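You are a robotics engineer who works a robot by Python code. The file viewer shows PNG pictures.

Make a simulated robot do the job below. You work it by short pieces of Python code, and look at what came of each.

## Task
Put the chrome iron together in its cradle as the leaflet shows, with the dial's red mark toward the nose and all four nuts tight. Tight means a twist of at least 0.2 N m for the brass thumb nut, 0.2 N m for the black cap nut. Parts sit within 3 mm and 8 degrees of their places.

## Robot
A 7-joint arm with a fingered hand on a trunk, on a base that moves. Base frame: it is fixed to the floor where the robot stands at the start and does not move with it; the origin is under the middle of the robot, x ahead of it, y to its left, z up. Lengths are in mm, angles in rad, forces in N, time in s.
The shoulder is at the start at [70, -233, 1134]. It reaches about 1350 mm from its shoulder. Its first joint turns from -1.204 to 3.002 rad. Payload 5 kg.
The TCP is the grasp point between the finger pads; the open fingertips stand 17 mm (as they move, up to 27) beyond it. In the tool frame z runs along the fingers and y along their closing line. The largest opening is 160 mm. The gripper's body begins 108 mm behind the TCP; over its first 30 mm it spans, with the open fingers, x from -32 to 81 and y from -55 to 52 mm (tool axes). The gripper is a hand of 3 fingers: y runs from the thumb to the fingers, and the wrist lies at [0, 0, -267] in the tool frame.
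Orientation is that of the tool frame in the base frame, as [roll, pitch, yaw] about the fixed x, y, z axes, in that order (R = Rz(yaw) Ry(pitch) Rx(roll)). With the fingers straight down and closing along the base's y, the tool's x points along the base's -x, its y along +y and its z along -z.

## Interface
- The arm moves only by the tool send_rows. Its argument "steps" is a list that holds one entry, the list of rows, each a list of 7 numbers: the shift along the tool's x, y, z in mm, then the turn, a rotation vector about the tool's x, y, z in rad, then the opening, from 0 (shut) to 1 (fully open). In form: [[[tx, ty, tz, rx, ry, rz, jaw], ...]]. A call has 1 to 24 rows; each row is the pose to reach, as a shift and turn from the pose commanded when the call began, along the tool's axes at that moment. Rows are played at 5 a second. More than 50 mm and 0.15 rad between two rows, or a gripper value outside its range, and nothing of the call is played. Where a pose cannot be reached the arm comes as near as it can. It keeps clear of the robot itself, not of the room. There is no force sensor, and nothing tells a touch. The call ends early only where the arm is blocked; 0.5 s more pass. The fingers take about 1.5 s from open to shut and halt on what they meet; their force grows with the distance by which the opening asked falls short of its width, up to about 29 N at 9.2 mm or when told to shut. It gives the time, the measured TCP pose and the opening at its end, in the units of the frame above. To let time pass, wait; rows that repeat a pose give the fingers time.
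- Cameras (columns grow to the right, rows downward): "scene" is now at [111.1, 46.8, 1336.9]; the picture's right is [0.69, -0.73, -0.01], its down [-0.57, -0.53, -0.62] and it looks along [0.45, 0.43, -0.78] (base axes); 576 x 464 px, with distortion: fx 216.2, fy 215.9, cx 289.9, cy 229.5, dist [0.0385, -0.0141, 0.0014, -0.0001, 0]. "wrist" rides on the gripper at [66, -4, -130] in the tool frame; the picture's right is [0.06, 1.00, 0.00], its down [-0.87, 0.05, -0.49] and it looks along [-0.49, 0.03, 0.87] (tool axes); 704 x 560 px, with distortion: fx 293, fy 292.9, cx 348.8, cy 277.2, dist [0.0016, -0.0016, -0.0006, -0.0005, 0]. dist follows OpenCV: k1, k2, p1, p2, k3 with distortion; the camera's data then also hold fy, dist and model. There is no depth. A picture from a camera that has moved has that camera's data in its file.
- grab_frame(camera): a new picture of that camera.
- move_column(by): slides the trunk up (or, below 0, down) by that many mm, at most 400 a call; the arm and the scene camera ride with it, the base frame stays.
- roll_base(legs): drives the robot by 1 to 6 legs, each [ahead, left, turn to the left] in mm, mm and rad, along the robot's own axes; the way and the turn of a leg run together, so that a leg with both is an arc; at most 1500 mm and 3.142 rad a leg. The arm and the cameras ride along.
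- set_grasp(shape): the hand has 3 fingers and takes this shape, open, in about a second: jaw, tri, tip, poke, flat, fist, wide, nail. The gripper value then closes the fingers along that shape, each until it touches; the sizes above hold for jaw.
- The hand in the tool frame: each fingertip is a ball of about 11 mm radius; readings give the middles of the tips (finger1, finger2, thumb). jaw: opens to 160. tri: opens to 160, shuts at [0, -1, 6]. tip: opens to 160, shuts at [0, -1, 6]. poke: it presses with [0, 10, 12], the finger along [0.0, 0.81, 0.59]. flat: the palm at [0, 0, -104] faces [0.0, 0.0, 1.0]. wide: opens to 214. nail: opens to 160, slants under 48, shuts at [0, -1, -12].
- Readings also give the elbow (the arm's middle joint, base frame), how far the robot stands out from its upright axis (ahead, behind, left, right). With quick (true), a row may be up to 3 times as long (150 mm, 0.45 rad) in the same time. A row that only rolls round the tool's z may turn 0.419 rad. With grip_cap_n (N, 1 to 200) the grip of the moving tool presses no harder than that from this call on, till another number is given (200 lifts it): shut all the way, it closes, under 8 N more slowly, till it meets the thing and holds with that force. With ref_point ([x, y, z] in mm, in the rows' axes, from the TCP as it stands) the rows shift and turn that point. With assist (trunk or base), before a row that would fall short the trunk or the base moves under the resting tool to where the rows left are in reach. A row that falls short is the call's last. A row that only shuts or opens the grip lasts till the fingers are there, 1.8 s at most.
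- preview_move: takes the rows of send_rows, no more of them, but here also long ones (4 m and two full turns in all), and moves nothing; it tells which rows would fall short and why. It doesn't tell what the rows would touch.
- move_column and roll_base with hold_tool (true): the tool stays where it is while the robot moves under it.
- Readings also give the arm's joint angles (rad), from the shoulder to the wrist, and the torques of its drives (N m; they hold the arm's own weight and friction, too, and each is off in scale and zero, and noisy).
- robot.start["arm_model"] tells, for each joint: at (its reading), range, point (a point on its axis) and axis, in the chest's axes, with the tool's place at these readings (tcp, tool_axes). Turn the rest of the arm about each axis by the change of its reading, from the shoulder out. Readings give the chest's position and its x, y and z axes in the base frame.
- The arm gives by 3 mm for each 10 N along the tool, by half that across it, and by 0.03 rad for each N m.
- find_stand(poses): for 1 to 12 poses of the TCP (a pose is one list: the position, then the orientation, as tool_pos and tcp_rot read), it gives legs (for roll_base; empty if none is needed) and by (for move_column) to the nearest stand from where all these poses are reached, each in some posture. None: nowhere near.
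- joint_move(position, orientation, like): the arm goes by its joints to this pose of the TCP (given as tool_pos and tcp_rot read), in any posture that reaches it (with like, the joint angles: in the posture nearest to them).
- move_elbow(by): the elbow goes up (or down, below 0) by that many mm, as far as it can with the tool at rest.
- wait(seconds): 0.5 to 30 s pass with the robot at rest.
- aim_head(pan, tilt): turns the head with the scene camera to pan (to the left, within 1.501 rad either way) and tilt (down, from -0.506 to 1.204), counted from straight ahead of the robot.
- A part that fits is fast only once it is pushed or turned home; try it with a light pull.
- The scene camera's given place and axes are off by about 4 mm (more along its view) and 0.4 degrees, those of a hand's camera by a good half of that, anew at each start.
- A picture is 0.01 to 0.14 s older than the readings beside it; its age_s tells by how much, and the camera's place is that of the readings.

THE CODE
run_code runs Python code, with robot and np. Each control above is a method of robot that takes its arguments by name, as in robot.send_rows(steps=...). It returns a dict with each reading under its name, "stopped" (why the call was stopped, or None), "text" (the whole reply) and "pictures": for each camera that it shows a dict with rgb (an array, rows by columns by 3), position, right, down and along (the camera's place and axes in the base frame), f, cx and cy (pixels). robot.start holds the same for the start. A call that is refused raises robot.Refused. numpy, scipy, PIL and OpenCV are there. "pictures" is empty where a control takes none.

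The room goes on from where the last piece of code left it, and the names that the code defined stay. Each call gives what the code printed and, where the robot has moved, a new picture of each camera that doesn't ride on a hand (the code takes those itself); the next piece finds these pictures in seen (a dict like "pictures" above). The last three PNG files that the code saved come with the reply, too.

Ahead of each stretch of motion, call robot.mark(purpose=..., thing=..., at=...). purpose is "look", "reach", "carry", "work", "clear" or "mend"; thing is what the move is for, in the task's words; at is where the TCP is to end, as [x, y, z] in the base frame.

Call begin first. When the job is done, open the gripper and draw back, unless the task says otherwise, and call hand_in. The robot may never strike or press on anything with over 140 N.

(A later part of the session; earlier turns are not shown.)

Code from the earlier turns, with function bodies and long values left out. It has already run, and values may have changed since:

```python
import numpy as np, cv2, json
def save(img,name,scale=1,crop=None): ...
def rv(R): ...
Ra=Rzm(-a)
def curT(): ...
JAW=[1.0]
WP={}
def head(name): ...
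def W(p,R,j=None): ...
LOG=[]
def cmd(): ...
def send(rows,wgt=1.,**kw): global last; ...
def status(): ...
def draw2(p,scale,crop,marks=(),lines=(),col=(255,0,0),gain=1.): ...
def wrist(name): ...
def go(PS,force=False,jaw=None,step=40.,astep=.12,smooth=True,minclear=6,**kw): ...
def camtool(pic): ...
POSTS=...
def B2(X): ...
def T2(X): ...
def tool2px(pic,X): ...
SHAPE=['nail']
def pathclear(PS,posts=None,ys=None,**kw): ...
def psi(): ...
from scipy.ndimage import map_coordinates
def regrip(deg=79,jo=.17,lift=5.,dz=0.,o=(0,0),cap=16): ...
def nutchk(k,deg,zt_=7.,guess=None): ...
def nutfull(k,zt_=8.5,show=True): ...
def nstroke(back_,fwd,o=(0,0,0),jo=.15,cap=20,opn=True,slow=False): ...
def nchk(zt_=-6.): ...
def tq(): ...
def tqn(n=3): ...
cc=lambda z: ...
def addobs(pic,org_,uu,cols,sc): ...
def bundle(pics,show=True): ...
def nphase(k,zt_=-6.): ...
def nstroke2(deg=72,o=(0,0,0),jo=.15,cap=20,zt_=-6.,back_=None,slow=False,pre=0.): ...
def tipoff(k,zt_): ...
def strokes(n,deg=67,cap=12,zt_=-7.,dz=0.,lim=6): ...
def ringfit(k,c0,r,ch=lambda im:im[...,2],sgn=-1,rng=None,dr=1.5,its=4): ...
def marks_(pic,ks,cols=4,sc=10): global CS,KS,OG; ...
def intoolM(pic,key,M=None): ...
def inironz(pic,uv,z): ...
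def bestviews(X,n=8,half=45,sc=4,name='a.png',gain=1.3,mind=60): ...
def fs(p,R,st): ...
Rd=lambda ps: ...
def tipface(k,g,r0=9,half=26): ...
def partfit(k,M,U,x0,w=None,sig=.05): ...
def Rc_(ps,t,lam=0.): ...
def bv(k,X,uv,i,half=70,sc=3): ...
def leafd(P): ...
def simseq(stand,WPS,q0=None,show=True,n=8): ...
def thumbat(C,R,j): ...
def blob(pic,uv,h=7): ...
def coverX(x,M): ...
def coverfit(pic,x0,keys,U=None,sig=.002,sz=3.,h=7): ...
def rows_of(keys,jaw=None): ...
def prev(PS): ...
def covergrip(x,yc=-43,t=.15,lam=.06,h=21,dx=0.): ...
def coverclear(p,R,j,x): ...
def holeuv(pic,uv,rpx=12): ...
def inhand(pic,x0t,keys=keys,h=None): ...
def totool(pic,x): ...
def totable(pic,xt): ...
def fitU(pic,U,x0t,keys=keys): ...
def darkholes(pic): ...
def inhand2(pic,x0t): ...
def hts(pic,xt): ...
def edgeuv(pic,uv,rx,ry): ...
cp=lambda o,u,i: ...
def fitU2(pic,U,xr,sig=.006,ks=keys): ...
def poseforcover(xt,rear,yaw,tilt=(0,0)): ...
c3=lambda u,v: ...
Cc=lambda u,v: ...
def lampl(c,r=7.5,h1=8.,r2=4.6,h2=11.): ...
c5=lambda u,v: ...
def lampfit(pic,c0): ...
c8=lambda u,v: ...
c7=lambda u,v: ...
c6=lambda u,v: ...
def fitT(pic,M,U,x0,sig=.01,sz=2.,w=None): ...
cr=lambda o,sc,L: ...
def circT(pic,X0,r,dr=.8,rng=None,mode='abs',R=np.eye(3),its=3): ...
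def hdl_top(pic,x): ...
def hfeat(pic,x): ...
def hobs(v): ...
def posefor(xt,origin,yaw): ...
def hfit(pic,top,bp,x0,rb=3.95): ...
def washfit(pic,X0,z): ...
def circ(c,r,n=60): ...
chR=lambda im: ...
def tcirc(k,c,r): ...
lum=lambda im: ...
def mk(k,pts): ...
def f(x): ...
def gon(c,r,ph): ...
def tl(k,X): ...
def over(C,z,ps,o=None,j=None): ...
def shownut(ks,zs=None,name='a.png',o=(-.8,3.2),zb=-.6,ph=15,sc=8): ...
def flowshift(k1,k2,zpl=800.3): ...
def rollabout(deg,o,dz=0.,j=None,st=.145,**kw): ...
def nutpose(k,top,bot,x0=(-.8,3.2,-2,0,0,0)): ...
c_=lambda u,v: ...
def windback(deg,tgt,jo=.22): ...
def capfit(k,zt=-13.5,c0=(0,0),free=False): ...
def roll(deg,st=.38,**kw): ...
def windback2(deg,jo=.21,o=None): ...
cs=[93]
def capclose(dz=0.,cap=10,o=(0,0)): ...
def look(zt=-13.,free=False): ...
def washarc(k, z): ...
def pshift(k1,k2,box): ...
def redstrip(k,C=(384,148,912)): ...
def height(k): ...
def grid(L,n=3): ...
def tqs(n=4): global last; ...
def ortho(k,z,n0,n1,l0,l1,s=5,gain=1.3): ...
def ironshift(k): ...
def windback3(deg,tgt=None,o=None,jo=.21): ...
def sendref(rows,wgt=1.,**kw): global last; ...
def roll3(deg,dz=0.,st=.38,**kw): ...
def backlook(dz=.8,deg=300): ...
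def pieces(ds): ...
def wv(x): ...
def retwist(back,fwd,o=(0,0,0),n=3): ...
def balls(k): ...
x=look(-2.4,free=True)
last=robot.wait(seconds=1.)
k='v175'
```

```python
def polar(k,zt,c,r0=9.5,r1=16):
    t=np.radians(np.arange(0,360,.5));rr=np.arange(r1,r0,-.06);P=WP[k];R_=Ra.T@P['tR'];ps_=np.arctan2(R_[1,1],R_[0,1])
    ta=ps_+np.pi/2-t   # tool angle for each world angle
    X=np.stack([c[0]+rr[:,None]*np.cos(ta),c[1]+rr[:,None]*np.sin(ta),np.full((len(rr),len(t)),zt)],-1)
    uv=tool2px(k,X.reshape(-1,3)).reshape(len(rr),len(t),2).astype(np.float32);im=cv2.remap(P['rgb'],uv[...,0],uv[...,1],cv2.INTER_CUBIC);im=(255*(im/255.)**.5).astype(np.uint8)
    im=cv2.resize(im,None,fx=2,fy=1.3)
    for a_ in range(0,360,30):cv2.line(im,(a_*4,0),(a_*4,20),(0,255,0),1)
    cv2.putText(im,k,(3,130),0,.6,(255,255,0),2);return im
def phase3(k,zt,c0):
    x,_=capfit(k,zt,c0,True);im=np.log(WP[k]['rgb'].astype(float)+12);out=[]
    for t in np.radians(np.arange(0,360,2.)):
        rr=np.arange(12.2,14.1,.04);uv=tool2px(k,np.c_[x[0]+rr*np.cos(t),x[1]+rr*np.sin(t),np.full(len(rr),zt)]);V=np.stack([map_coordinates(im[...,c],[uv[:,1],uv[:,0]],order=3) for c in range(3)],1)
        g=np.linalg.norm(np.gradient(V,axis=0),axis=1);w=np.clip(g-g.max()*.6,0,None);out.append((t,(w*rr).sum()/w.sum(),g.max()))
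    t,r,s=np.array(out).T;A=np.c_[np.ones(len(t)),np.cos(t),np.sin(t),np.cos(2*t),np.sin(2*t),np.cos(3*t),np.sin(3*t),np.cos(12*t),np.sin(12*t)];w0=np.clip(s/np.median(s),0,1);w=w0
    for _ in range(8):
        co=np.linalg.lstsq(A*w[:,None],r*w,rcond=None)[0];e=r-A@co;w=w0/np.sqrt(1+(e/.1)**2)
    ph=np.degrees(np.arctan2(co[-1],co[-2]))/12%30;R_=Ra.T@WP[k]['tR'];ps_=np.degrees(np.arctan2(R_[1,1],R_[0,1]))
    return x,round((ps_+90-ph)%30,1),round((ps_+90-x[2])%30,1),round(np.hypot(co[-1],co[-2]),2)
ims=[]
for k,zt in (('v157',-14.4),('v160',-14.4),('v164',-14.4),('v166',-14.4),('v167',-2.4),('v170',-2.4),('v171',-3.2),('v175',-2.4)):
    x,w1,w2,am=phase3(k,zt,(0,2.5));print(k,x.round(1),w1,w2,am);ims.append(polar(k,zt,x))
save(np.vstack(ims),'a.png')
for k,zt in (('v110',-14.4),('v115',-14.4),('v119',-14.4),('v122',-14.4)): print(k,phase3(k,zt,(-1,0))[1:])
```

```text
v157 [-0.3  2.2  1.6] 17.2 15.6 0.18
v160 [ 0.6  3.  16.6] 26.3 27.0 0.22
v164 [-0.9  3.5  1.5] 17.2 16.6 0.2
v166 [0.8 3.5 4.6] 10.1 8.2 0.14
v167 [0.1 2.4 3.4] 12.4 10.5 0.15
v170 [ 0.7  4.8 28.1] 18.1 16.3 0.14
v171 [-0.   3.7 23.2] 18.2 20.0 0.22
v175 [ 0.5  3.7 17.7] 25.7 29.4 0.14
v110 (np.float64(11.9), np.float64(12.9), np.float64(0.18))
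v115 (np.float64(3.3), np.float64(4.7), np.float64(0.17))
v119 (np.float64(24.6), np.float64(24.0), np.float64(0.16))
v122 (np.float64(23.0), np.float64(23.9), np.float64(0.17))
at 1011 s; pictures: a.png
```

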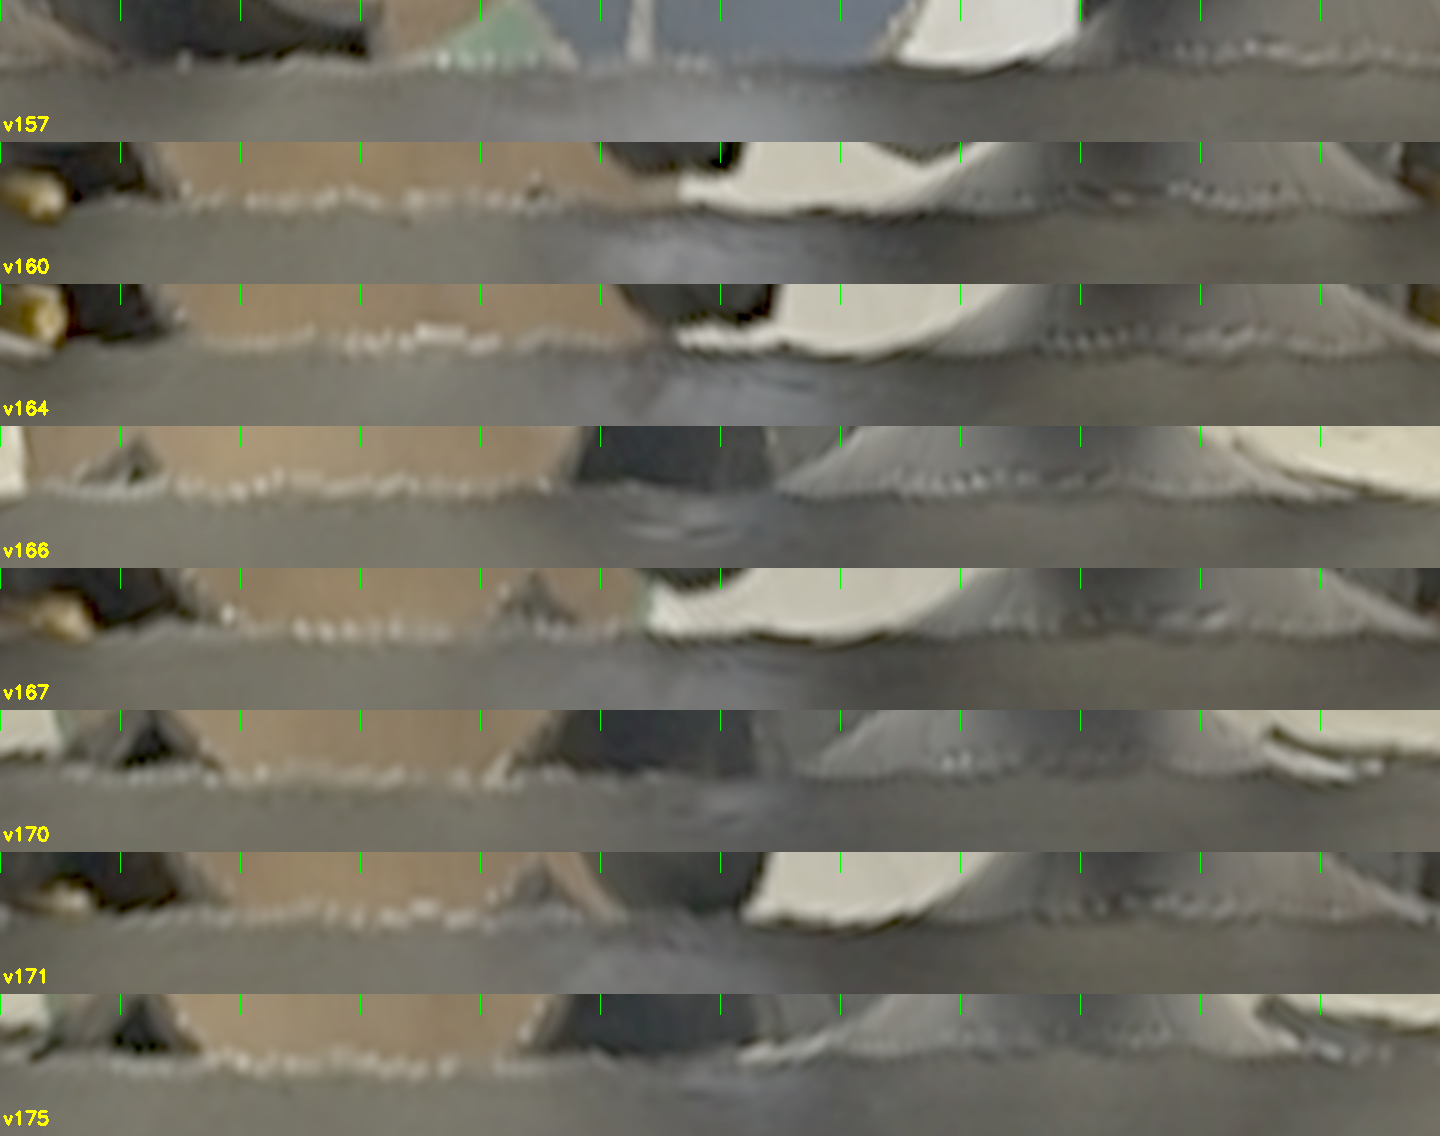

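```python
print(len(LOG))
for i in range(1,len(LOG)):
    a0,a1=LOG[i-1],LOG[i];dC=rv(a0[1].T@a1[1]);dM=rv(a0[3].T@a1[3]);pt=T2(a1[2]);sC=a0[1].T@(a1[0]-a0[0]);sM=a0[3].T@(a1[2]-a0[2])
    if dC[2]>.2 and np.linalg.norm(sC)<3 and (834<pt[2]<846):
        print(i,pt.round(0),'turn %.0f lag %.1f'%(np.degrees(dC[2]),(dC[2]-dM[2])*1e3),(sM-sC).round(1))
for k in WP:
    if k[0]=='s' and k[1:3].isdigit() and (int(k[1:3]) in (28,29,30,31,32,33,34,52,53,54,55,56,57,58)): print(k,T2(WP[k]['tp']).round(0),WP[k]['tips'][:,1],end=' | ')
```

```text
144
s30a [356. 221. 839.] [ 16.5  17.8 -21.2] | s30b [356. 223. 840.] [ 16.5  16.6 -20.8] | s31a [356. 223. 840.] [ 13.8  15.5 -21.3] | s31b [355. 223. 841.] [ 13.8  15.5 -19.9] | s32a [355. 223. 839.] [ 14.3  17.1 -22.7] | s32b [354. 223. 841.] [ 13.2  17.7 -20. ] | s33a [355. 224. 838.] [ 14.4  15.1 -20.7] | s33b [357. 223. 839.] [ 14.4  14.7 -20.7] | s34a [356. 224. 839.] [ 17.5  15.7 -20.7] | s34b [357. 224. 839.] [ 17.5  15.  -20.5] | s52a [357. 226. 839.] [ 17.7  15.8 -19.2] | s52b [355. 222. 838.] [ 14.4  15.4 -19.2] | s53 [355. 222. 838.] [ 14.4  15.4 -19.2] | s54 [356. 224. 838.] [ 22.9  23.2 -25. ] | s55 [356. 224. 838.] [ 17.7  15.8 -20.1] | s56 [356. 224. 838.] [ 24.3  24.  -26.3] | s57 [357. 225. 840.] [ 23.1  22.9 -24.7] | s58 [357. 223. 840.] [ 16.6  14.1 -18.8] |
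at 1011 s; pictures: none, as the robot has not moved
```

```python
IM=[];Qn=np.array([0.1,3.7,0.])
robot.mark(purpose='work',thing='black cap nut',at=B2([385,255,914.4]).tolist())
last=robot.set_grasp(shape='nail');SHAPE[0]='nail';JAW[0]=1.
send([[0,0,0,0,0,0,.22]],wgt=1.);print(last['fingertips'])
sendref([[0,0,4,0,0,-.14,.22],[0,0,8,0,0,-.28,.21],[0,0,11.6,0,0,-.42,.2],[0,0,11.6,0,0,-.55,.2]],wgt=1.);status()
x=look(-14.4,free=True);k='v%d'%(cs[0]-1);print(phase3(k,-14.4,(0,2.5)))
save(IM[0],'a.png')
```

```text
[[14.8, 28.0, -12.5], [-15.5, 27.9, -12.2], [-0.7, -31.4, -12.8]]
t 1016.1 tcp [384.9 254.  913.5] z [ 0.002  0.001 -1.   ] y [-0.946 -0.323 -0.002] meas-cmd [-0.3 -0.6 -0.8] [-0.1 -2.3  1.3] open 31.3 
   q [2.663, 0.267, -1.939, 2.117, -0.913, 0.859, -0.799] tq [31.27, 5.55, 10.83, -13.26, 0.05, 0.06, -0.19] clear 99 
v176 t 1016.1 psi -161.2 tot 1730.0 nut [ 0.81  3.47 21.72] tq [ 0.05  0.06 -0.19] rot err [-0.1 -2.3  1.3] z 914.3 tips [25.9, 25.7, -27.9] 
(array([ 0.811,  3.465, 21.72 ]), np.float64(26.4), np.float64(27.1), np.float64(0.18))
at 1016 s; pictures: scene, a.png
```

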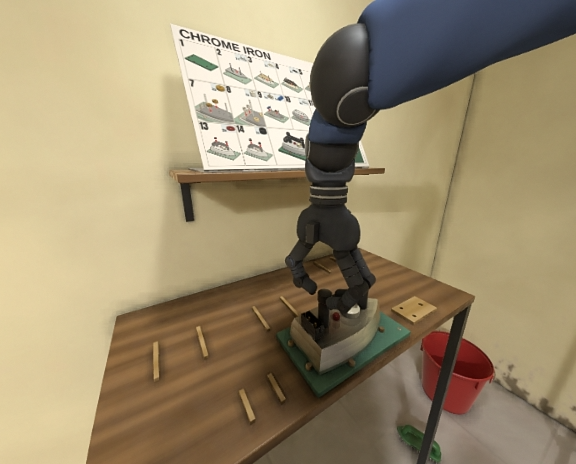

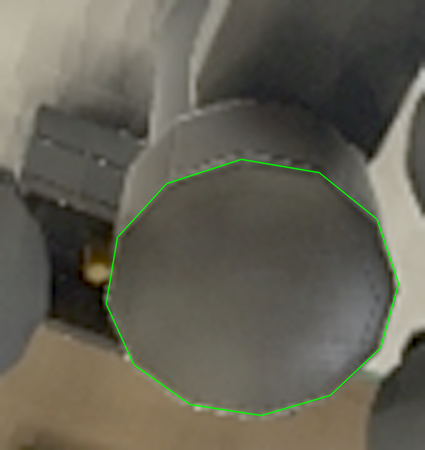

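```python
IM=[]
def twist(Q0,dx,us=(.148,.296,.444,.592),fs=(.5,.9,1,1)):
    rows=[]
    for u,f_ in zip(us,fs):
        rows.append(list(map(float,np.r_[Q0-cv2.Rodrigues(np.array([0,0,u]))[0]@(Q0+[dx*f_,0,0]),0,0,u,0.])))
    send(rows,wgt=.001);status();print(last['fingertips'])
send([[0,.7,0,0,0,0,.15],[0,.7,0,0,0,0,0.],[0,.7,0,0,0,0,0.]],wgt=.01,grip_cap_n=200);status();print(last['fingertips'])
x=look(-14.4)
twist(np.array([.35,2.8,0.]),2.8)
x=look(-14.4);tqs(4);print(last['fingertips'])
save(np.hstack([draw2(WP['v%d'%(cs[0]-i)],7,(305,205,395,305),gain=2.) for i in (2,1)]),'a.png')
```

```text
t 1017.5 tcp [384.7 254.2 914.9] z [-0.001  0.002 -1.   ] y [-0.947 -0.32   0.001] meas-cmd [ 0.1 -0.2  0.6] [ 1.1  0.4 -1.7] open 17.9 
   q [2.665, 0.265, -1.939, 2.114, -0.915, 0.864, -0.801] tq [30.07, 4.81, 10.71, -11.61, 0.27, 0.15, -0.14] clear 99 
[[15.5, 18.7, -12.1], [-15.0, 19.7, -12.0], [-0.7, -19.1, -13.8]]
v177 t 1017.5 psi -161.3 tot 1730.0 nut [ 0.7   3.16 18.2 ] tq [ 0.27  0.15 -0.14] rot err [ 1.1  0.4 -1.7] z 914.3 tips [18.7, 19.7, -19.1] 
t 1018.9 tcp [384.8 251.3 915.1] z [-0.003  0.008 -1.   ] y [-0.966  0.258  0.005] meas-cmd [-0.8 -4.2  0.8] [7.4 1.8 3.3] open 15.9 
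   q [2.618, 0.281, -1.887, 2.108, -0.984, 0.855, -0.234] tq [31.95, -0.06, 16.86, -11.64, 3.36, 1.19, 0.34] clear 99 
[[15.4, 13.2, -13.1], [-15.1, 22.4, -11.2], [0.1, -17.3, -14.8]]
v178 t 1018.9 psi 165.0 tot 1730.0 nut [-2.35  3.92  2.63] tq [3.36 1.19 0.34] rot err [7.4 1.8 3.3] z 914.3 tips [13.2, 22.4, -17.3] 
[0.31 0.05 0.11 0.22] mean [3.51 1.05 0.17]
[[15.4, 13.2, -13.1], [-15.1, 22.4, -11.2], [0.1, -17.3, -14.8]]
at 1021 s; pictures: scene, a.png
```

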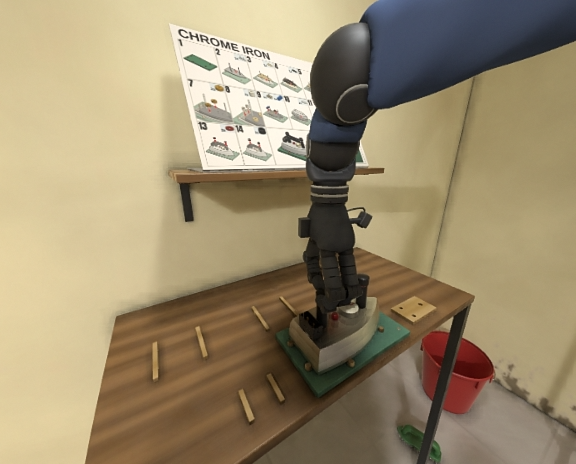

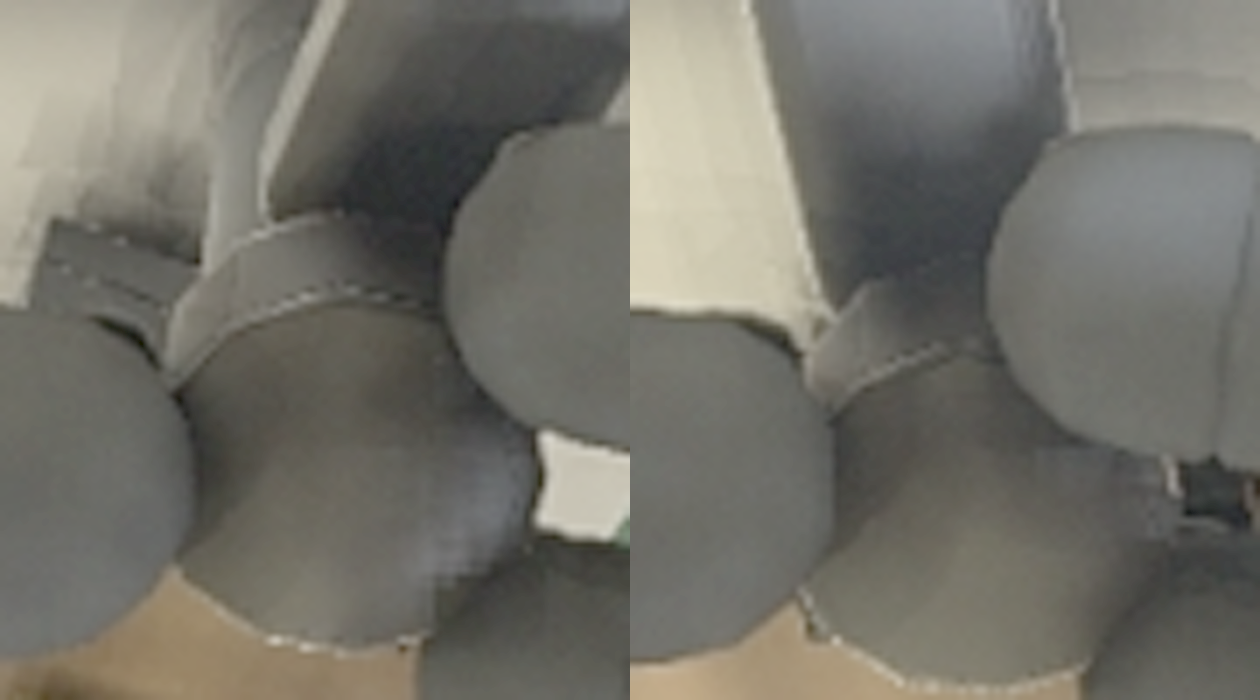

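```python
IM=[]
send([[0,0,0,0,0,0,.23]],wgt=1.);status()
x=look(-14.4,free=True);k='v%d'%(cs[0]-1);print(phase3(k,-14.4,(0,2.5)))
save(np.hstack([draw2(WP[kk],7,(305,205,395,305),gain=2.) for kk in ('v176',k)]),'a.png')
```

```text
t 1022.4 tcp [385.3 255.9 914.6] z [-0.001  0.001 -1.   ] y [-0.965  0.262  0.002] meas-cmd [-0.2  0.4  0.3] [ 0.7  0.4 -0.6] open 38.3 
   q [2.62, 0.278, -1.885, 2.11, -0.984, 0.85, -0.223] tq [32.13, 5.21, 12.03, -12.27, -0.15, -0.06, -0.02] clear 99 
v179 t 1022.4 psi 164.8 tot 1730.0 nut [ 2.91  2.65 15.67] tq [-0.15 -0.06 -0.02] rot err [ 0.7  0.4 -0.6] z 914.3 tips [29.8, 29.0, -31.4] 
(array([ 2.91 ,  2.647, 15.674]), np.float64(28.3), np.float64(29.1), np.float64(0.12))
at 1022 s; pictures: scene, a.png
```

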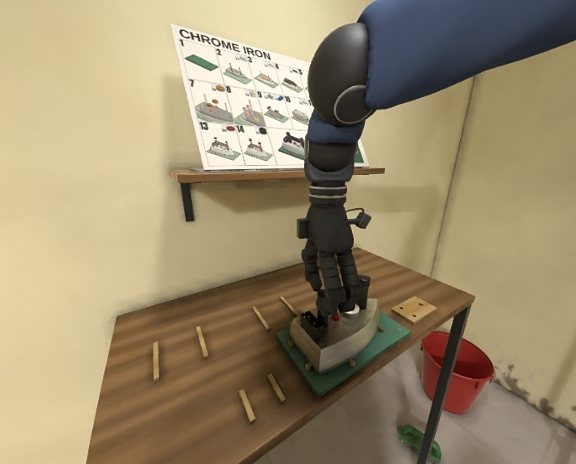

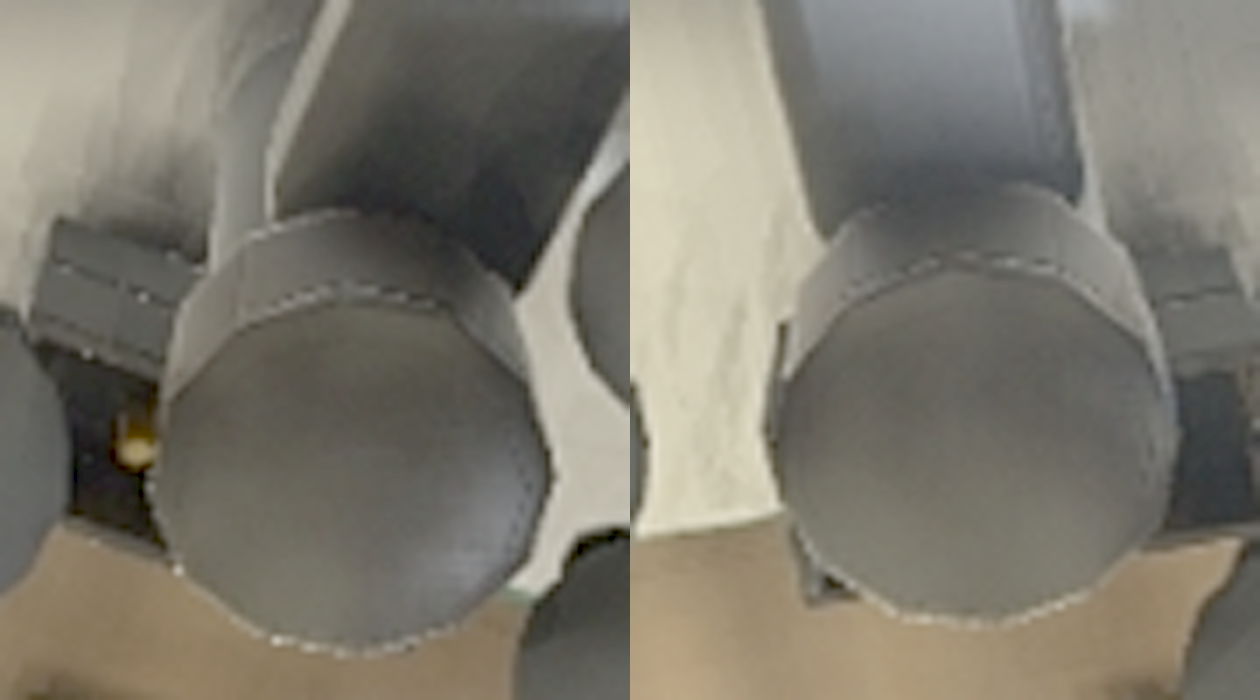

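```python
IM=[]
robot.mark(purpose='reach',thing='black cap nut',at=B2([385.8,149,914.3]).tolist())
POSTS['capr']=(382.3,253.8,927.5,13.6);POSTS['capf']=(383.3,147.5,927.5,13.6)
NO=np.array([.4,2.8,0]);mc=T2(curT()[0]-cmd()[0])
PS=[W([385.3,255.5,934],Rd(166),.23),W([385.5,235,945],Rd(172),.23),W([386,170,945],Rd(193),.23),over(np.array([383.3,147.5])+mc[:2],933+mc[2],198,j=.23)]
L=pathclear(PS,step=26,astep=.12)
go(PS,step=26,astep=.12)
x=look(4.3,free=True);k='v%d'%(cs[0]-1);print(phase3(k,4.3,(.5,2.5)),T2(cmd()[0]))
save(IM[0],'a.png')
```

```text
{'rear': (22.7, 0, 0), 'front': (25.6, 0, 6), 'postr': (23.5, 0, 0), 'postf': (29.8, 0, 6), 'capf': (13.8, 0, 6), 'capr': (10.0, 0, 0)}
rows 7 err 0.0 clear min 87 end 92 q end [ 2.69  0.32 -2.11  2.02 -0.97  0.89 -1.04] | every row is in reach
rows 7 err 0.0 clear min 87 end 92 q end [ 2.69  0.32 -2.11  2.02 -0.97  0.89 -1.04] | every row is in reach
t 1024.3 tcp [385.5 149.8 932. ] z [-0.003 -0.001 -1.   ] y [-0.951 -0.31   0.004] meas-cmd [-0.3  0.9 -0.8] [-0.7  3.5  0.2] open 37.8 
   q [2.653, 0.332, -2.054, 2.016, -1.04, 0.876, -1.066] tq [34.62, 1.57, 11.83, -12.0, -0.2, -0.12, 0.04] clear 92 
v180 t 1024.3 psi -162.0 tot 1730.0 nut [ 0.21  3.8  22.84] tq [-0.2  -0.12  0.04] rot err [-0.7  3.5  0.2] z 932.8 tips [29.4, 29.0, -31.4] 
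(array([ 0.21 ,  3.798, 22.84 ]), np.float64(25.0), np.float64(25.2), np.float64(0.15)) [385.804 148.89  932.846]
at 1024 s; pictures: scene, a.png
```

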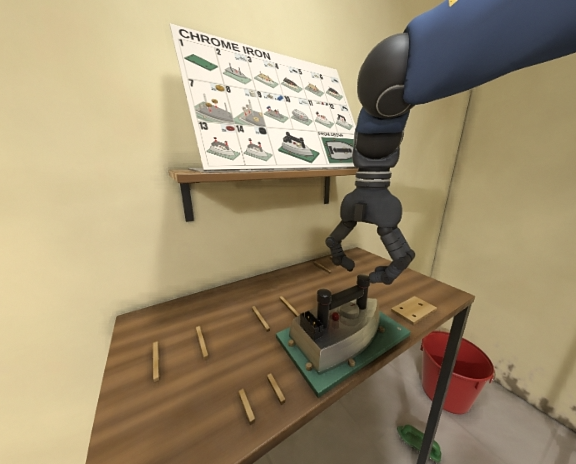

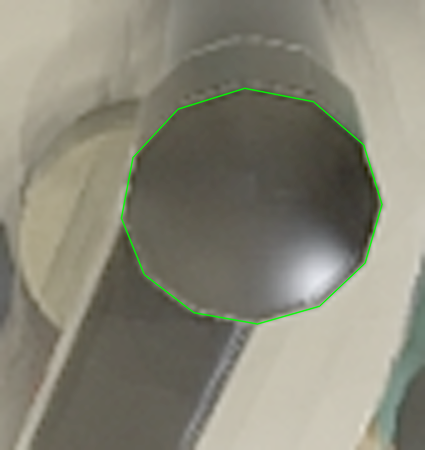

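```python
IM=[]
send([[-.6,.9,8,0,0,0,.22],[-.7,1,15,0,0,0,.2],[-.7,1,18.6,0,0,0,.18]],wgt=1.)
x=look(-14.4,free=True)
robot.mark(purpose='work',thing='black cap nut',at=B2([385,151,913]).tolist())
send([[0,0,0,0,0,0,0.],[0,0,0,0,0,0,0.]],wgt=.01,grip_cap_n=200);print(last['fingertips'])
def twist(Q0,dx,dz=0.,us=(.148,.296,.444,.592),fs=(.5,.9,1,1)):
    rows=[]
    for u,f_ in zip(us,fs):
        rows.append(list(map(float,np.r_[Q0-cv2.Rodrigues(np.array([0,0,u]))[0]@(Q0+[dx*f_,0,0])+[0,0,dz*f_],0,0,u,0.])))
    send(rows,wgt=.001);status();print(last['fingertips'])
twist(np.array([.35,2.8,0.]),4.2,1.2)
x=look(-14.4);tqs(4);print(last['fingertips'])
save(np.hstack([draw2(WP['v%d'%(cs[0]-i)],7,(305,205,395,305),gain=2.) for i in (2,1)]),'a.png')
```

```text
v181 t 1025.4 psi -162.1 tot 1730.0 nut [ 0.33  2.23 24.06] tq [-0.25  0.07 -0.13] rot err [-0.9  3.1 -1.6] z 914.1 tips [25.1, 23.5, -26.1] 
[[15.2, 16.5, -12.2], [-14.9, 17.9, -11.2], [-0.4, -21.3, -14.4]]
t 1028.0 tcp [384.2 145.7 913.7] z [-0.006 -0.005 -1.   ] y [-0.963  0.27   0.005] meas-cmd [-1.7 -5.8  0.8] [-4.2  5.8  4.5] open 15.4 
   q [2.592, 0.349, -2.002, 2.035, -1.096, 0.827, -0.476] tq [33.33, -5.05, 18.83, -10.6, 3.83, 1.44, 0.04] clear 99 
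[[14.6, 15.2, -12.5], [-14.9, 17.9, -11.2], [0.2, -20.6, -13.9]]
v182 t 1028.0 psi 164.3 tot 1730.0 nut [-0.71  1.78  9.6 ] tq [3.83 1.44 0.04] rot err [-4.2  5.8  4.5] z 912.9 tips [15.2, 17.9, -20.6] 
[0.24 0.12 0.32 0.25] mean [4.01 1.39 0.23]
[[14.6, 15.2, -12.5], [-14.9, 17.9, -11.2], [0.2, -20.6, -13.9]]
at 1030 s; pictures: scene, a.png
```

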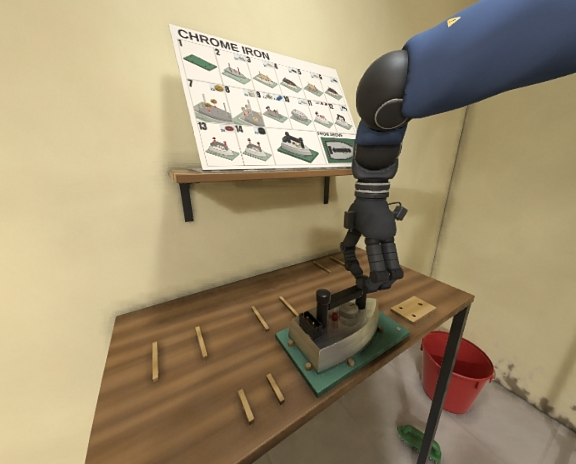

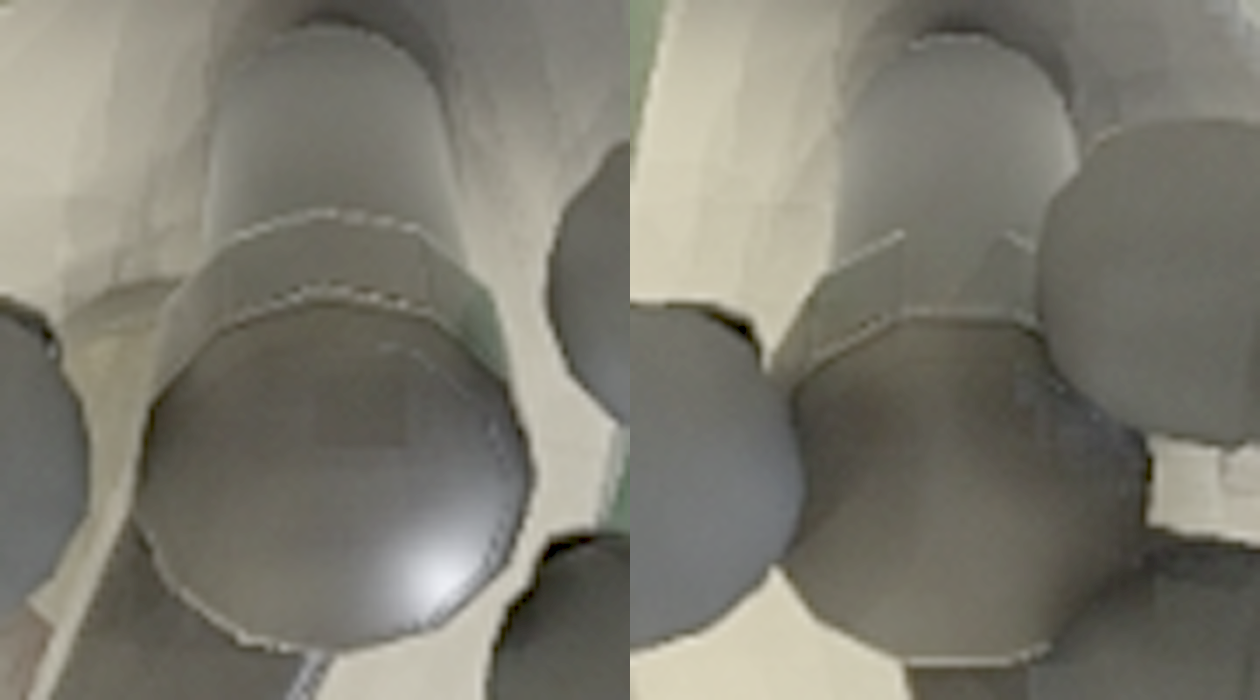

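```python
IM=[]
twist(np.array([4.55,2.8,0.]),0.,0.,us=(.148,.296),fs=(1,1))
x=look(-14.4);tqs(4);print(last['fingertips'])
save(np.hstack([draw2(WP['v%d'%(cs[0]-i)],7,(305,205,395,305),gain=2.) for i in (2,1)]),'a.png')
```

```text
t 1030.8 tcp [384.6 145.4 913.6] z [-0.004 -0.003 -1.   ] y [-0.843  0.538  0.002] meas-cmd [-2.2 -4.9  0.7] [-3.1  3.7  5.5] open 15.4 
   q [2.566, 0.36, -1.969, 2.032, -1.138, 0.817, -0.19] tq [35.91, -4.45, 20.3, -11.18, 4.04, 0.98, -0.11] clear 98 
[[15.1, 14.4, -11.3], [-14.9, 17.9, -11.2], [0.2, -20.6, -13.9]]
v183 t 1030.8 psi 147.4 tot 1730.0 nut [-0.97  1.73  9.09] tq [ 4.04  0.98 -0.11] rot err [-3.1  3.7  5.5] z 912.9 tips [14.4, 17.9, -20.6] 
[0.22 0.2  0.3  0.27] mean [4.08 0.88 0.25]
[[15.1, 14.4, -11.3], [-14.9, 17.9, -11.2], [0.2, -20.6, -13.9]]
at 1033 s; pictures: scene, a.png
```

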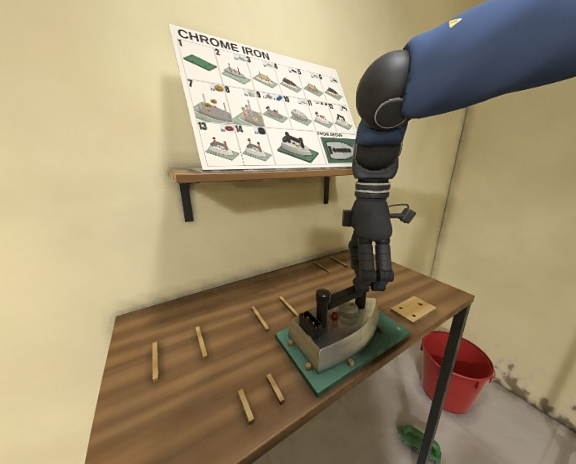

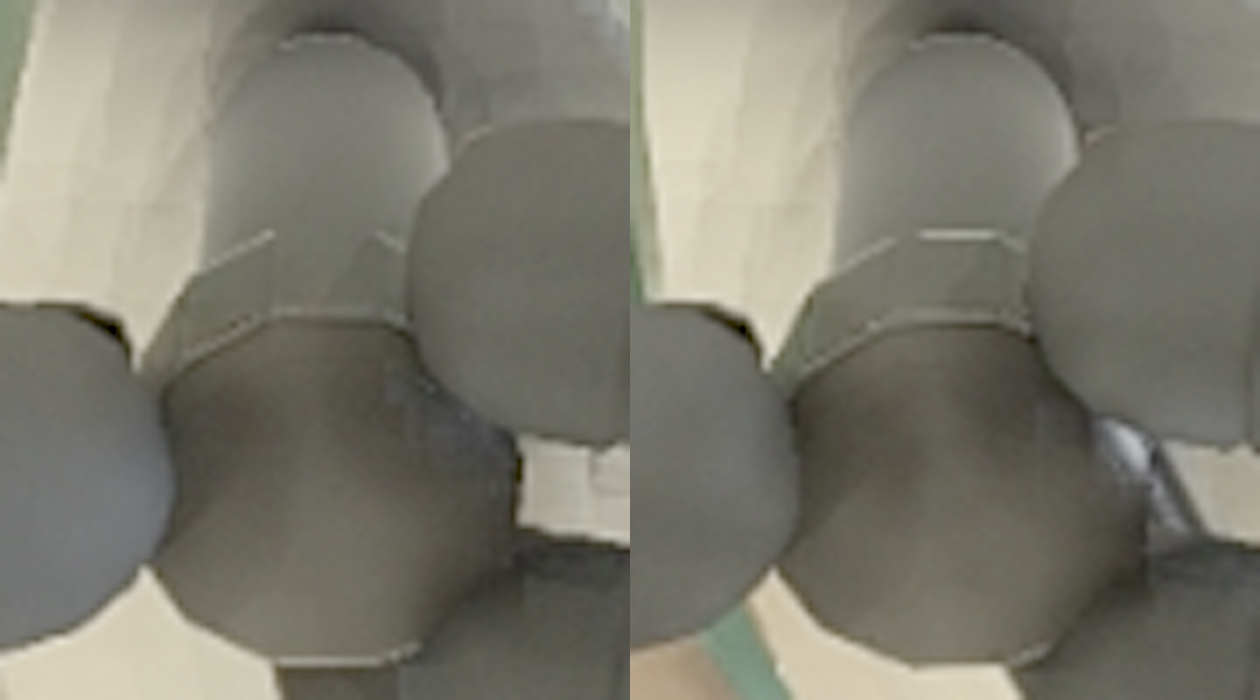

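```python
IM=[]
robot.mark(purpose='clear',thing='black cap nut',at=B2([386,150,940]).tolist())
send([[0,0,0,0,0,0,.25]],wgt=1.);status()
x=look(-15.6,free=True);k='v%d'%(cs[0]-1);print(phase3(k,-15.6,(4,2.5)));print(last['fingertips'])
save(IM[0],'a.png')
```

```text
t 1034.3 tcp [386.8 150.2 912.5] z [-0.    -0.001 -1.   ] y [-0.84   0.542 -0.001] meas-cmd [-0.  -0.  -0.3] [-0.9 -0.2  0.5] open 39.7 
   q [2.562, 0.358, -1.963, 2.032, -1.134, 0.813, -0.18] tq [36.04, 2.36, 13.31, -11.91, -0.18, -0.03, -0.02] clear 97 
v184 t 1034.3 psi 147.2 tot 1730.0 nut [3.65 1.99 8.3 ] tq [-0.18 -0.03 -0.02] rot err [-0.9 -0.2  0.5] z 912.8 tips [31.2, 30.1, -32.3] 
(array([3.651, 1.991, 8.29 ]), np.float64(18.5), np.float64(18.9), np.float64(0.17))
[[14.9, 31.2, -12.4], [-15.0, 30.1, -11.7], [-0.5, -32.3, -13.0]]
at 1034 s; pictures: scene, a.png
```

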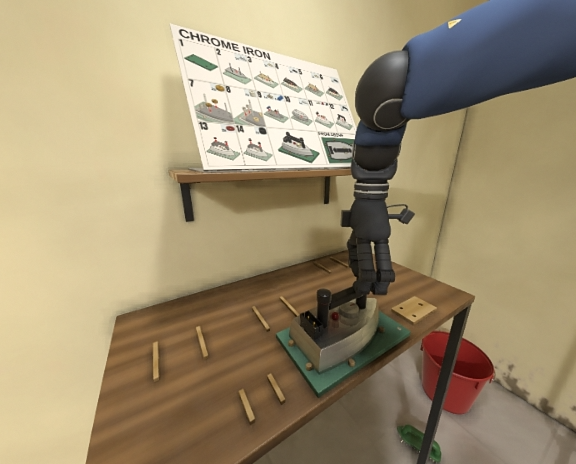

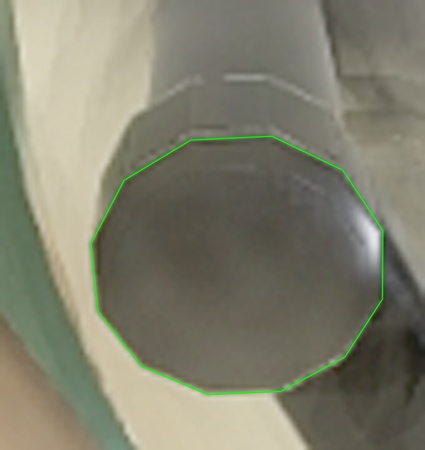

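```python
IM=[]
robot.mark(purpose='reach',thing='black cap nut',at=B2([385.5,255.5,913]).tolist())
mc=T2(curT()[0]-cmd()[0])
PS=[W([386.8,150.2,933],Rd(149),.24),W([386.5,170,945],Rd(158),.23),W([385.7,235,945],Rd(185),.23),over(np.array([382.7,254.5])+mc[:2],933+mc[2],192,j=.23)]
L=pathclear(PS,step=26,astep=.13)
go(PS,step=26,astep=.13)
x=look(4.3,free=True);k='v%d'%(cs[0]-1);print(phase3(k,4.3,(.5,2.5)),T2(cmd()[0]))
save(IM[0],'a.png')
```

```text
{'rear': (24.4, 0, 7), 'front': (21.9, 0, 0), 'postr': (26.5, 0, 7), 'postf': (24.1, 0, 0), 'capf': (10.0, 0, 0), 'capr': (13.0, 0, 7)}
rows 8 err 0.0 clear min 86 end 92 q end [ 2.64  0.28 -1.87  2.09 -1.01  0.88 -0.72] | every row is in reach
rows 8 err 0.0 clear min 86 end 92 q end [ 2.64  0.28 -1.87  2.09 -1.01  0.88 -0.72] | every row is in reach
t 1036.4 tcp [386.4 255.  934.1] z [-0.004 -0.004 -1.   ] y [-0.979 -0.204  0.005] meas-cmd [ 0.9 -0.5  1. ] [-4.5  3.3 -2.9] open 38.1 
   q [2.644, 0.274, -1.885, 2.086, -1.0, 0.887, -0.719] tq [30.36, 5.94, 11.59, -12.27, 0.0, -0.2, -0.07] clear 90 
v185 t 1036.4 psi -168.2 tot 1730.0 nut [ 1.28  2.98 16.02] tq [ 0.   -0.2  -0.07] rot err [-4.5  3.3 -2.9] z 933.1 tips [29.6, 30.1, -31.4] 
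(array([ 1.277,  2.976, 16.021]), np.float64(26.7), np.float64(25.8), np.float64(0.17)) [385.439 255.438 933.097]
at 1036 s; pictures: scene, a.png
```

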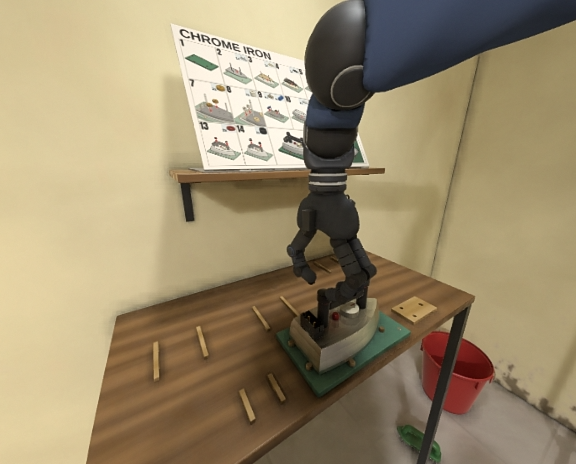

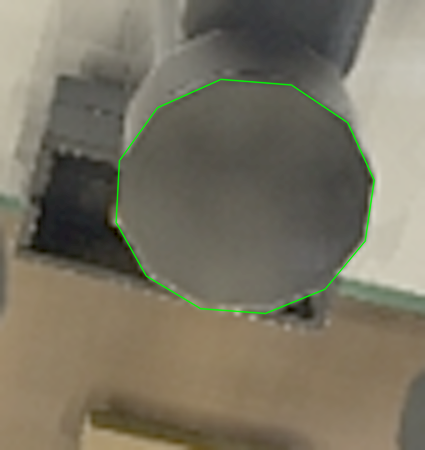

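```python
IM=[]
send([[.3,.6,8,0,0,0,.22],[.3,.7,15,0,0,0,.2],[.3,.7,19.1,0,0,0,.18]],wgt=1.)
x=look(-14.4,free=True)
robot.mark(purpose='work',thing='black cap nut',at=B2([385,259,912.5]).tolist())
send([[0,0,0,0,0,0,0.],[0,0,0,0,0,0,0.]],wgt=.01,grip_cap_n=200);print(last['fingertips'])
twist(np.array([.35,2.3,0.]),5.,1.5,us=(.148,.296,.444),fs=(.55,.95,1))
x=look(-14.4);tqs(5);print(last['fingertips'])
save(np.hstack([draw2(WP['v%d'%(cs[0]-i)],7,(305,205,395,305),gain=2.) for i in (2,1)]),'a.png')
```

```text
v186 t 1037.4 psi -168.2 tot 1730.0 nut [ 0.63  2.41 15.16] tq [-0.02 -0.03 -0.17] rot err [-1.6  4.6 -2.5] z 914.1 tips [22.7, 22.4, -25.2] 
[[15.1, 20.1, -11.5], [-15.8, 18.0, -12.4], [0.4, -20.0, -14.7]]
t 1039.8 tcp [385.4 254.4 912.6] z [-0.006 -0.007 -1.   ] y [-0.974  0.226  0.005] meas-cmd [-0.7 -4.4  0. ] [-7.2  5.4  7.4] open 15.6 
   q [2.59, 0.278, -1.847, 2.107, -1.038, 0.841, -0.272] tq [31.16, 2.57, 15.03, -11.72, 2.16, 0.55, 0.17] clear 97 
[[14.5, 18.7, -11.5], [-15.0, 16.2, -13.3], [0.2, -19.2, -14.1]]
v187 t 1039.8 psi 166.9 tot 1730.0 nut [ 2.28  2.57 13.2 ] tq [2.16 0.55 0.17] rot err [-7.2  5.4  7.4] z 912.6 tips [18.7, 16.2, -19.2] 
[0.2  0.19 0.26 0.2  0.36] mean [2.47 0.13 0.24]
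[[14.5, 18.7, -11.5], [-15.0, 16.2, -13.3], [0.2, -19.2, -14.1]]
at 1042 s; pictures: scene, a.png
```

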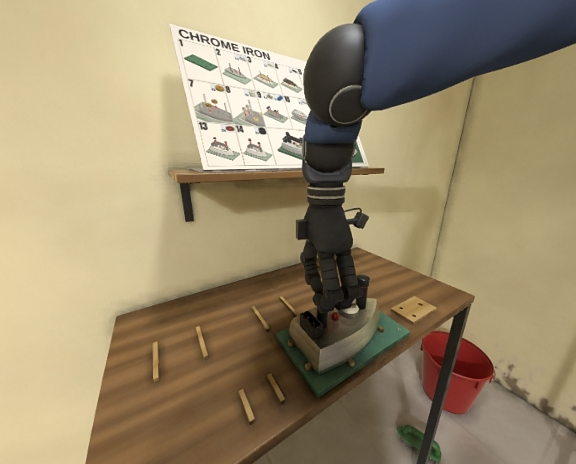

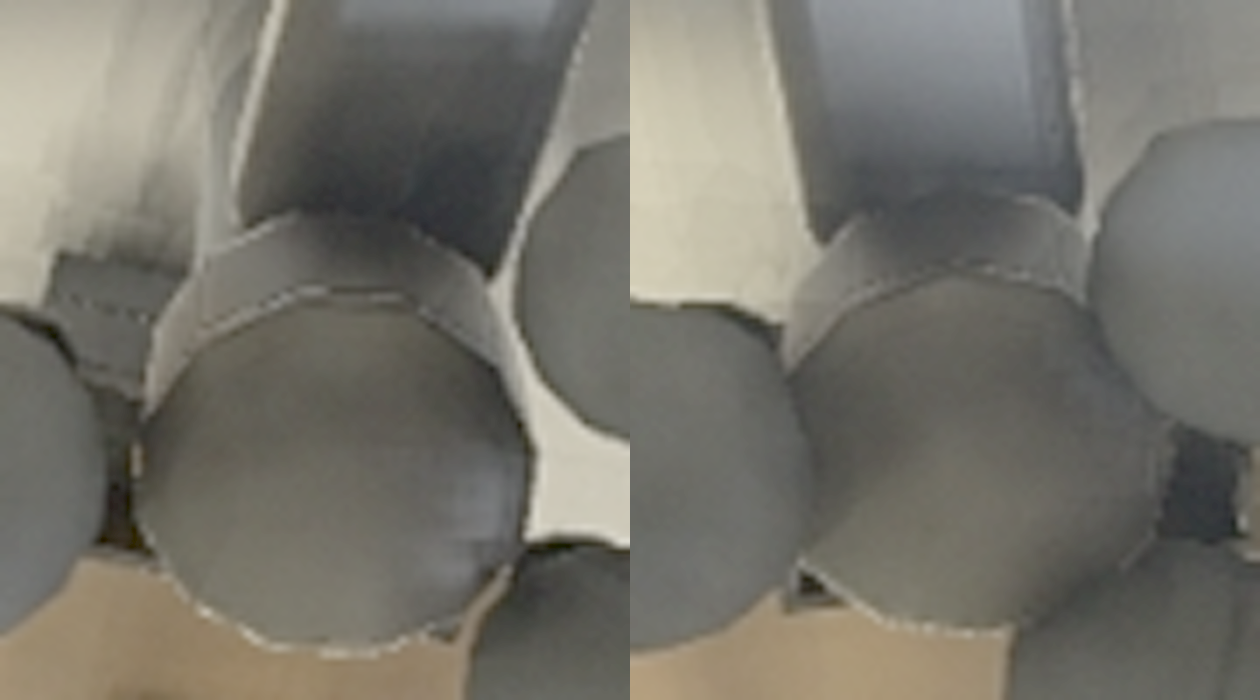

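```python
status()
print(cmd(), psi())
```

```text
t 1042.3 tcp [385.3 254.5 912.6] z [-0.006 -0.007 -1.   ] y [-0.974  0.226  0.005] meas-cmd [-0.7 -4.3  0. ] [-7.2  5.4  7.4] open 15.5 
   q [2.59, 0.278, -1.847, 2.107, -1.038, 0.841, -0.272] tq [30.86, 2.91, 15.28, -12.2, 2.48, 0.1, 0.36] clear 97 
(array([268.275, 379.541, 912.572]), array([[ 0.129, -0.992, -0.001],
       [-0.992, -0.129,  0.   ],
       [-0.   ,  0.001, -1.   ]])) 166.92278754628
at 1042 s; pictures: none, as the robot has not moved
```

```python
robot.mark(purpose='clear',thing='black cap nut',at=[float(x) for x in curT()[0]])
send([[0,0,0,0,0,0,.25]],wgt=1.)
status()
print(last['text'][-900:])
wrist('v_rel')
```

```text
t 1043.7 tcp [386.4 258.  913.3] z [ 0.001 -0.004 -1.   ] y [-0.973  0.232 -0.002] meas-cmd [ 0.3 -0.8  0.7] [-4.4 -1.4  1.6] open 39.2 
   q [2.588, 0.279, -1.841, 2.112, -1.033, 0.834, -0.257] tq [32.13, 4.86, 12.02, -12.46, -0.08, 0.01, -0.12] clear 98 
clock: 1043.7
tool_pos: [268.9, 378.9, 913.3]
tcp_rot: [-3.14, -0.004, -1.44]
opening: 39.2
shape: nail
fingertips: [[15.2, 31.0, -11.9], [-15.1, 29.8, -12.4], [-0.4, -32.0, -13.8]]
joint angles: [2.588, 0.279, -1.841, 2.112, -1.033, 0.834, -0.257]
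joint torques: [32.13, 4.86, 12.02, -12.46, -0.08, 0.01, -0.12]
elbow: [-37.1, 56.6, 1363.8]
joints allow a turn about the tool's z of: [3.316, -2.793]
trunk travel left (down, up): [-292.0, 648.0]
robot x, y, heading: [-196.2, 541.7, -0.486]
stands out: [569.0, 280.0, 280.0, 441.0]
chest position: [-193.6, 537.3, 901.0]
chest axes: [[0.8843, -0.4669, -0.0031], [0.4669, 0.8843, 0.0021], [0.0018, -0.0033, 1.0]]
head pan, tilt: [0.3, 0.3]
at 1044 s; pictures: scene
```

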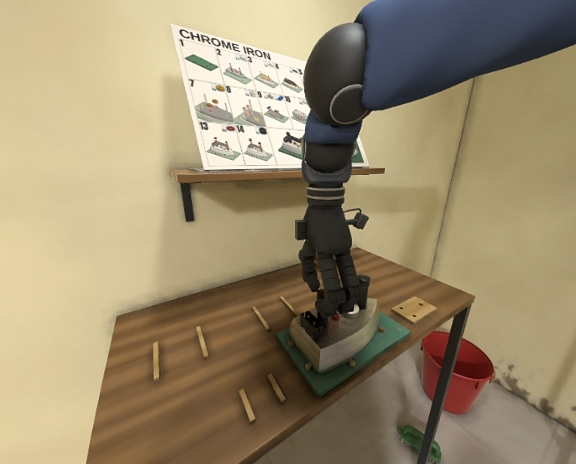

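```python
pc,Rc=cmd()
p0=T2(pc); R0=Ra.T@Rc
print(p0)
PS=[W([p0[0],p0[1],955.],R0,.28),W([p0[0]-5,p0[1]+2,1000.],R0,.7),W([350,268,1060.],R0,1.)]
print(pathclear(PS))
robot.mark(purpose='clear',thing='chrome iron',at=[float(x) for x in B2([350,268,1060.])])
ok=go(PS,step=30.)
k=wrist('v_fin')
```

```text
[386.124 258.746 912.564]
{'rear': (26.9, 0, 0), 'postr': (28.7, 0, 0), 'capr': (14.4, 0, 0)}
rows 7 err 0.0 clear min 81 end 127 q end [ 2.8   0.31 -1.85  1.97 -1.16  1.11 -0.45] | every row is in reach
[(array([268.751, 379.251, 933.641]), array([[ 0.13 , -0.992,  0.001],
       [-0.992, -0.13 , -0.002],
       [ 0.002, -0.001, -1.   ]]), 0.2628575647089949), (array([268.057, 379.547, 962.043]), array([[ 0.129, -0.992, -0.001],
       [-0.992, -0.129, -0.   ],
       [ 0.   ,  0.001, -1.   ]]), 0.32966048121064506), (array([266.771, 379.59 , 977.278]), array([[ 0.129, -0.992, -0.001],
       [-0.992, -0.129, -0.   ],
       [ 0.   ,  0.001, -1.   ]]), 0.4786248187193906), (array([264.504, 379.609, 991.026]), array([[ 0.129, -0.992, -0.001],
       [-0.992, -0.129, -0.   ],
       [ 0.   ,  0.001, -1.   ]]), 0.627589156228136), (array([ 258.893,  379.208, 1012.281]), array([[ 0.129, -0.992, -0.001],
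       [-0.992, -0.129, -0.   ],
       [ 0.   ,  0.001, -1.   ]]), 0.7765534937368817), (array([ 241.903,  376.811, 1042.668]), array([[ 0.129, -0.992, -0.001],
       [-0.992, -0.129, -0.   ],
       [ 0.   ,  0.001, -1.   ]]), 0.9255178312456271), (array([ 231.281,  375.277, 1060.   ]), array([[ 0.129, -0.992, -0.001],
       [-0.992, -0.129, -0.   ],
       [ 0.   ,  0.001, -1.   ]]), 1.0)]
rows 8 err 0.0 clear min 81 end 127 q end [ 2.8   0.31 -1.85  1.97 -1.16  1.11 -0.45] | every row is in reach
t 1045.8 tcp [ 350.8  267.7 1061.7] z [-0.002  0.004 -1.   ] y [-0.973  0.232  0.003] meas-cmd [ 1.  -0.9  2.3] [-0.4 -0.9  3.1] open 140.1 
   q [2.793, 0.309, -1.845, 1.965, -1.162, 1.114, -0.452] tq [25.41, 4.36, 9.33, -14.83, -0.16, 0.04, -0.06] clear 126
at 1046 s; pictures: scene
```

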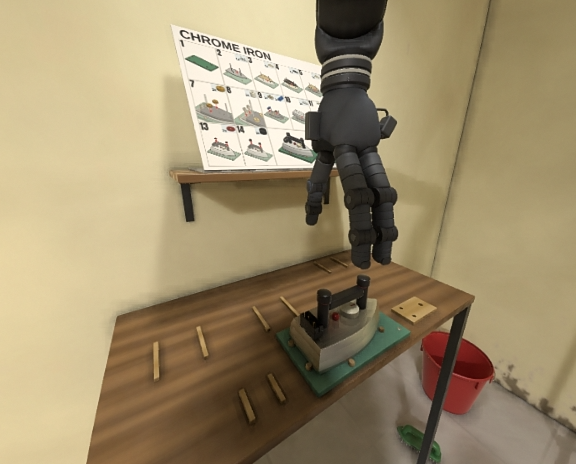

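```python
from PIL import Image
pw=robot.grab_frame(camera='wrist')['pictures']['wrist']
ps=robot.grab_frame(camera='scene')['pictures']['scene']
Image.fromarray(pw['rgb']).resize((1408,1120),Image.LANCZOS).save('fin_w.png')
im=Image.fromarray(ps['rgb']).crop((255,255,445,410)).resize((1330,1085),Image.LANCZOS); im.save('fin_s.png')
im=Image.fromarray(ps['rgb']).crop((165,15,375,180)).resize((1260,990),Image.LANCZOS); im.save('fin_l.png')
```

```text
at 1046 s; pictures: fin_w.png, fin_s.png, fin_l.png
```

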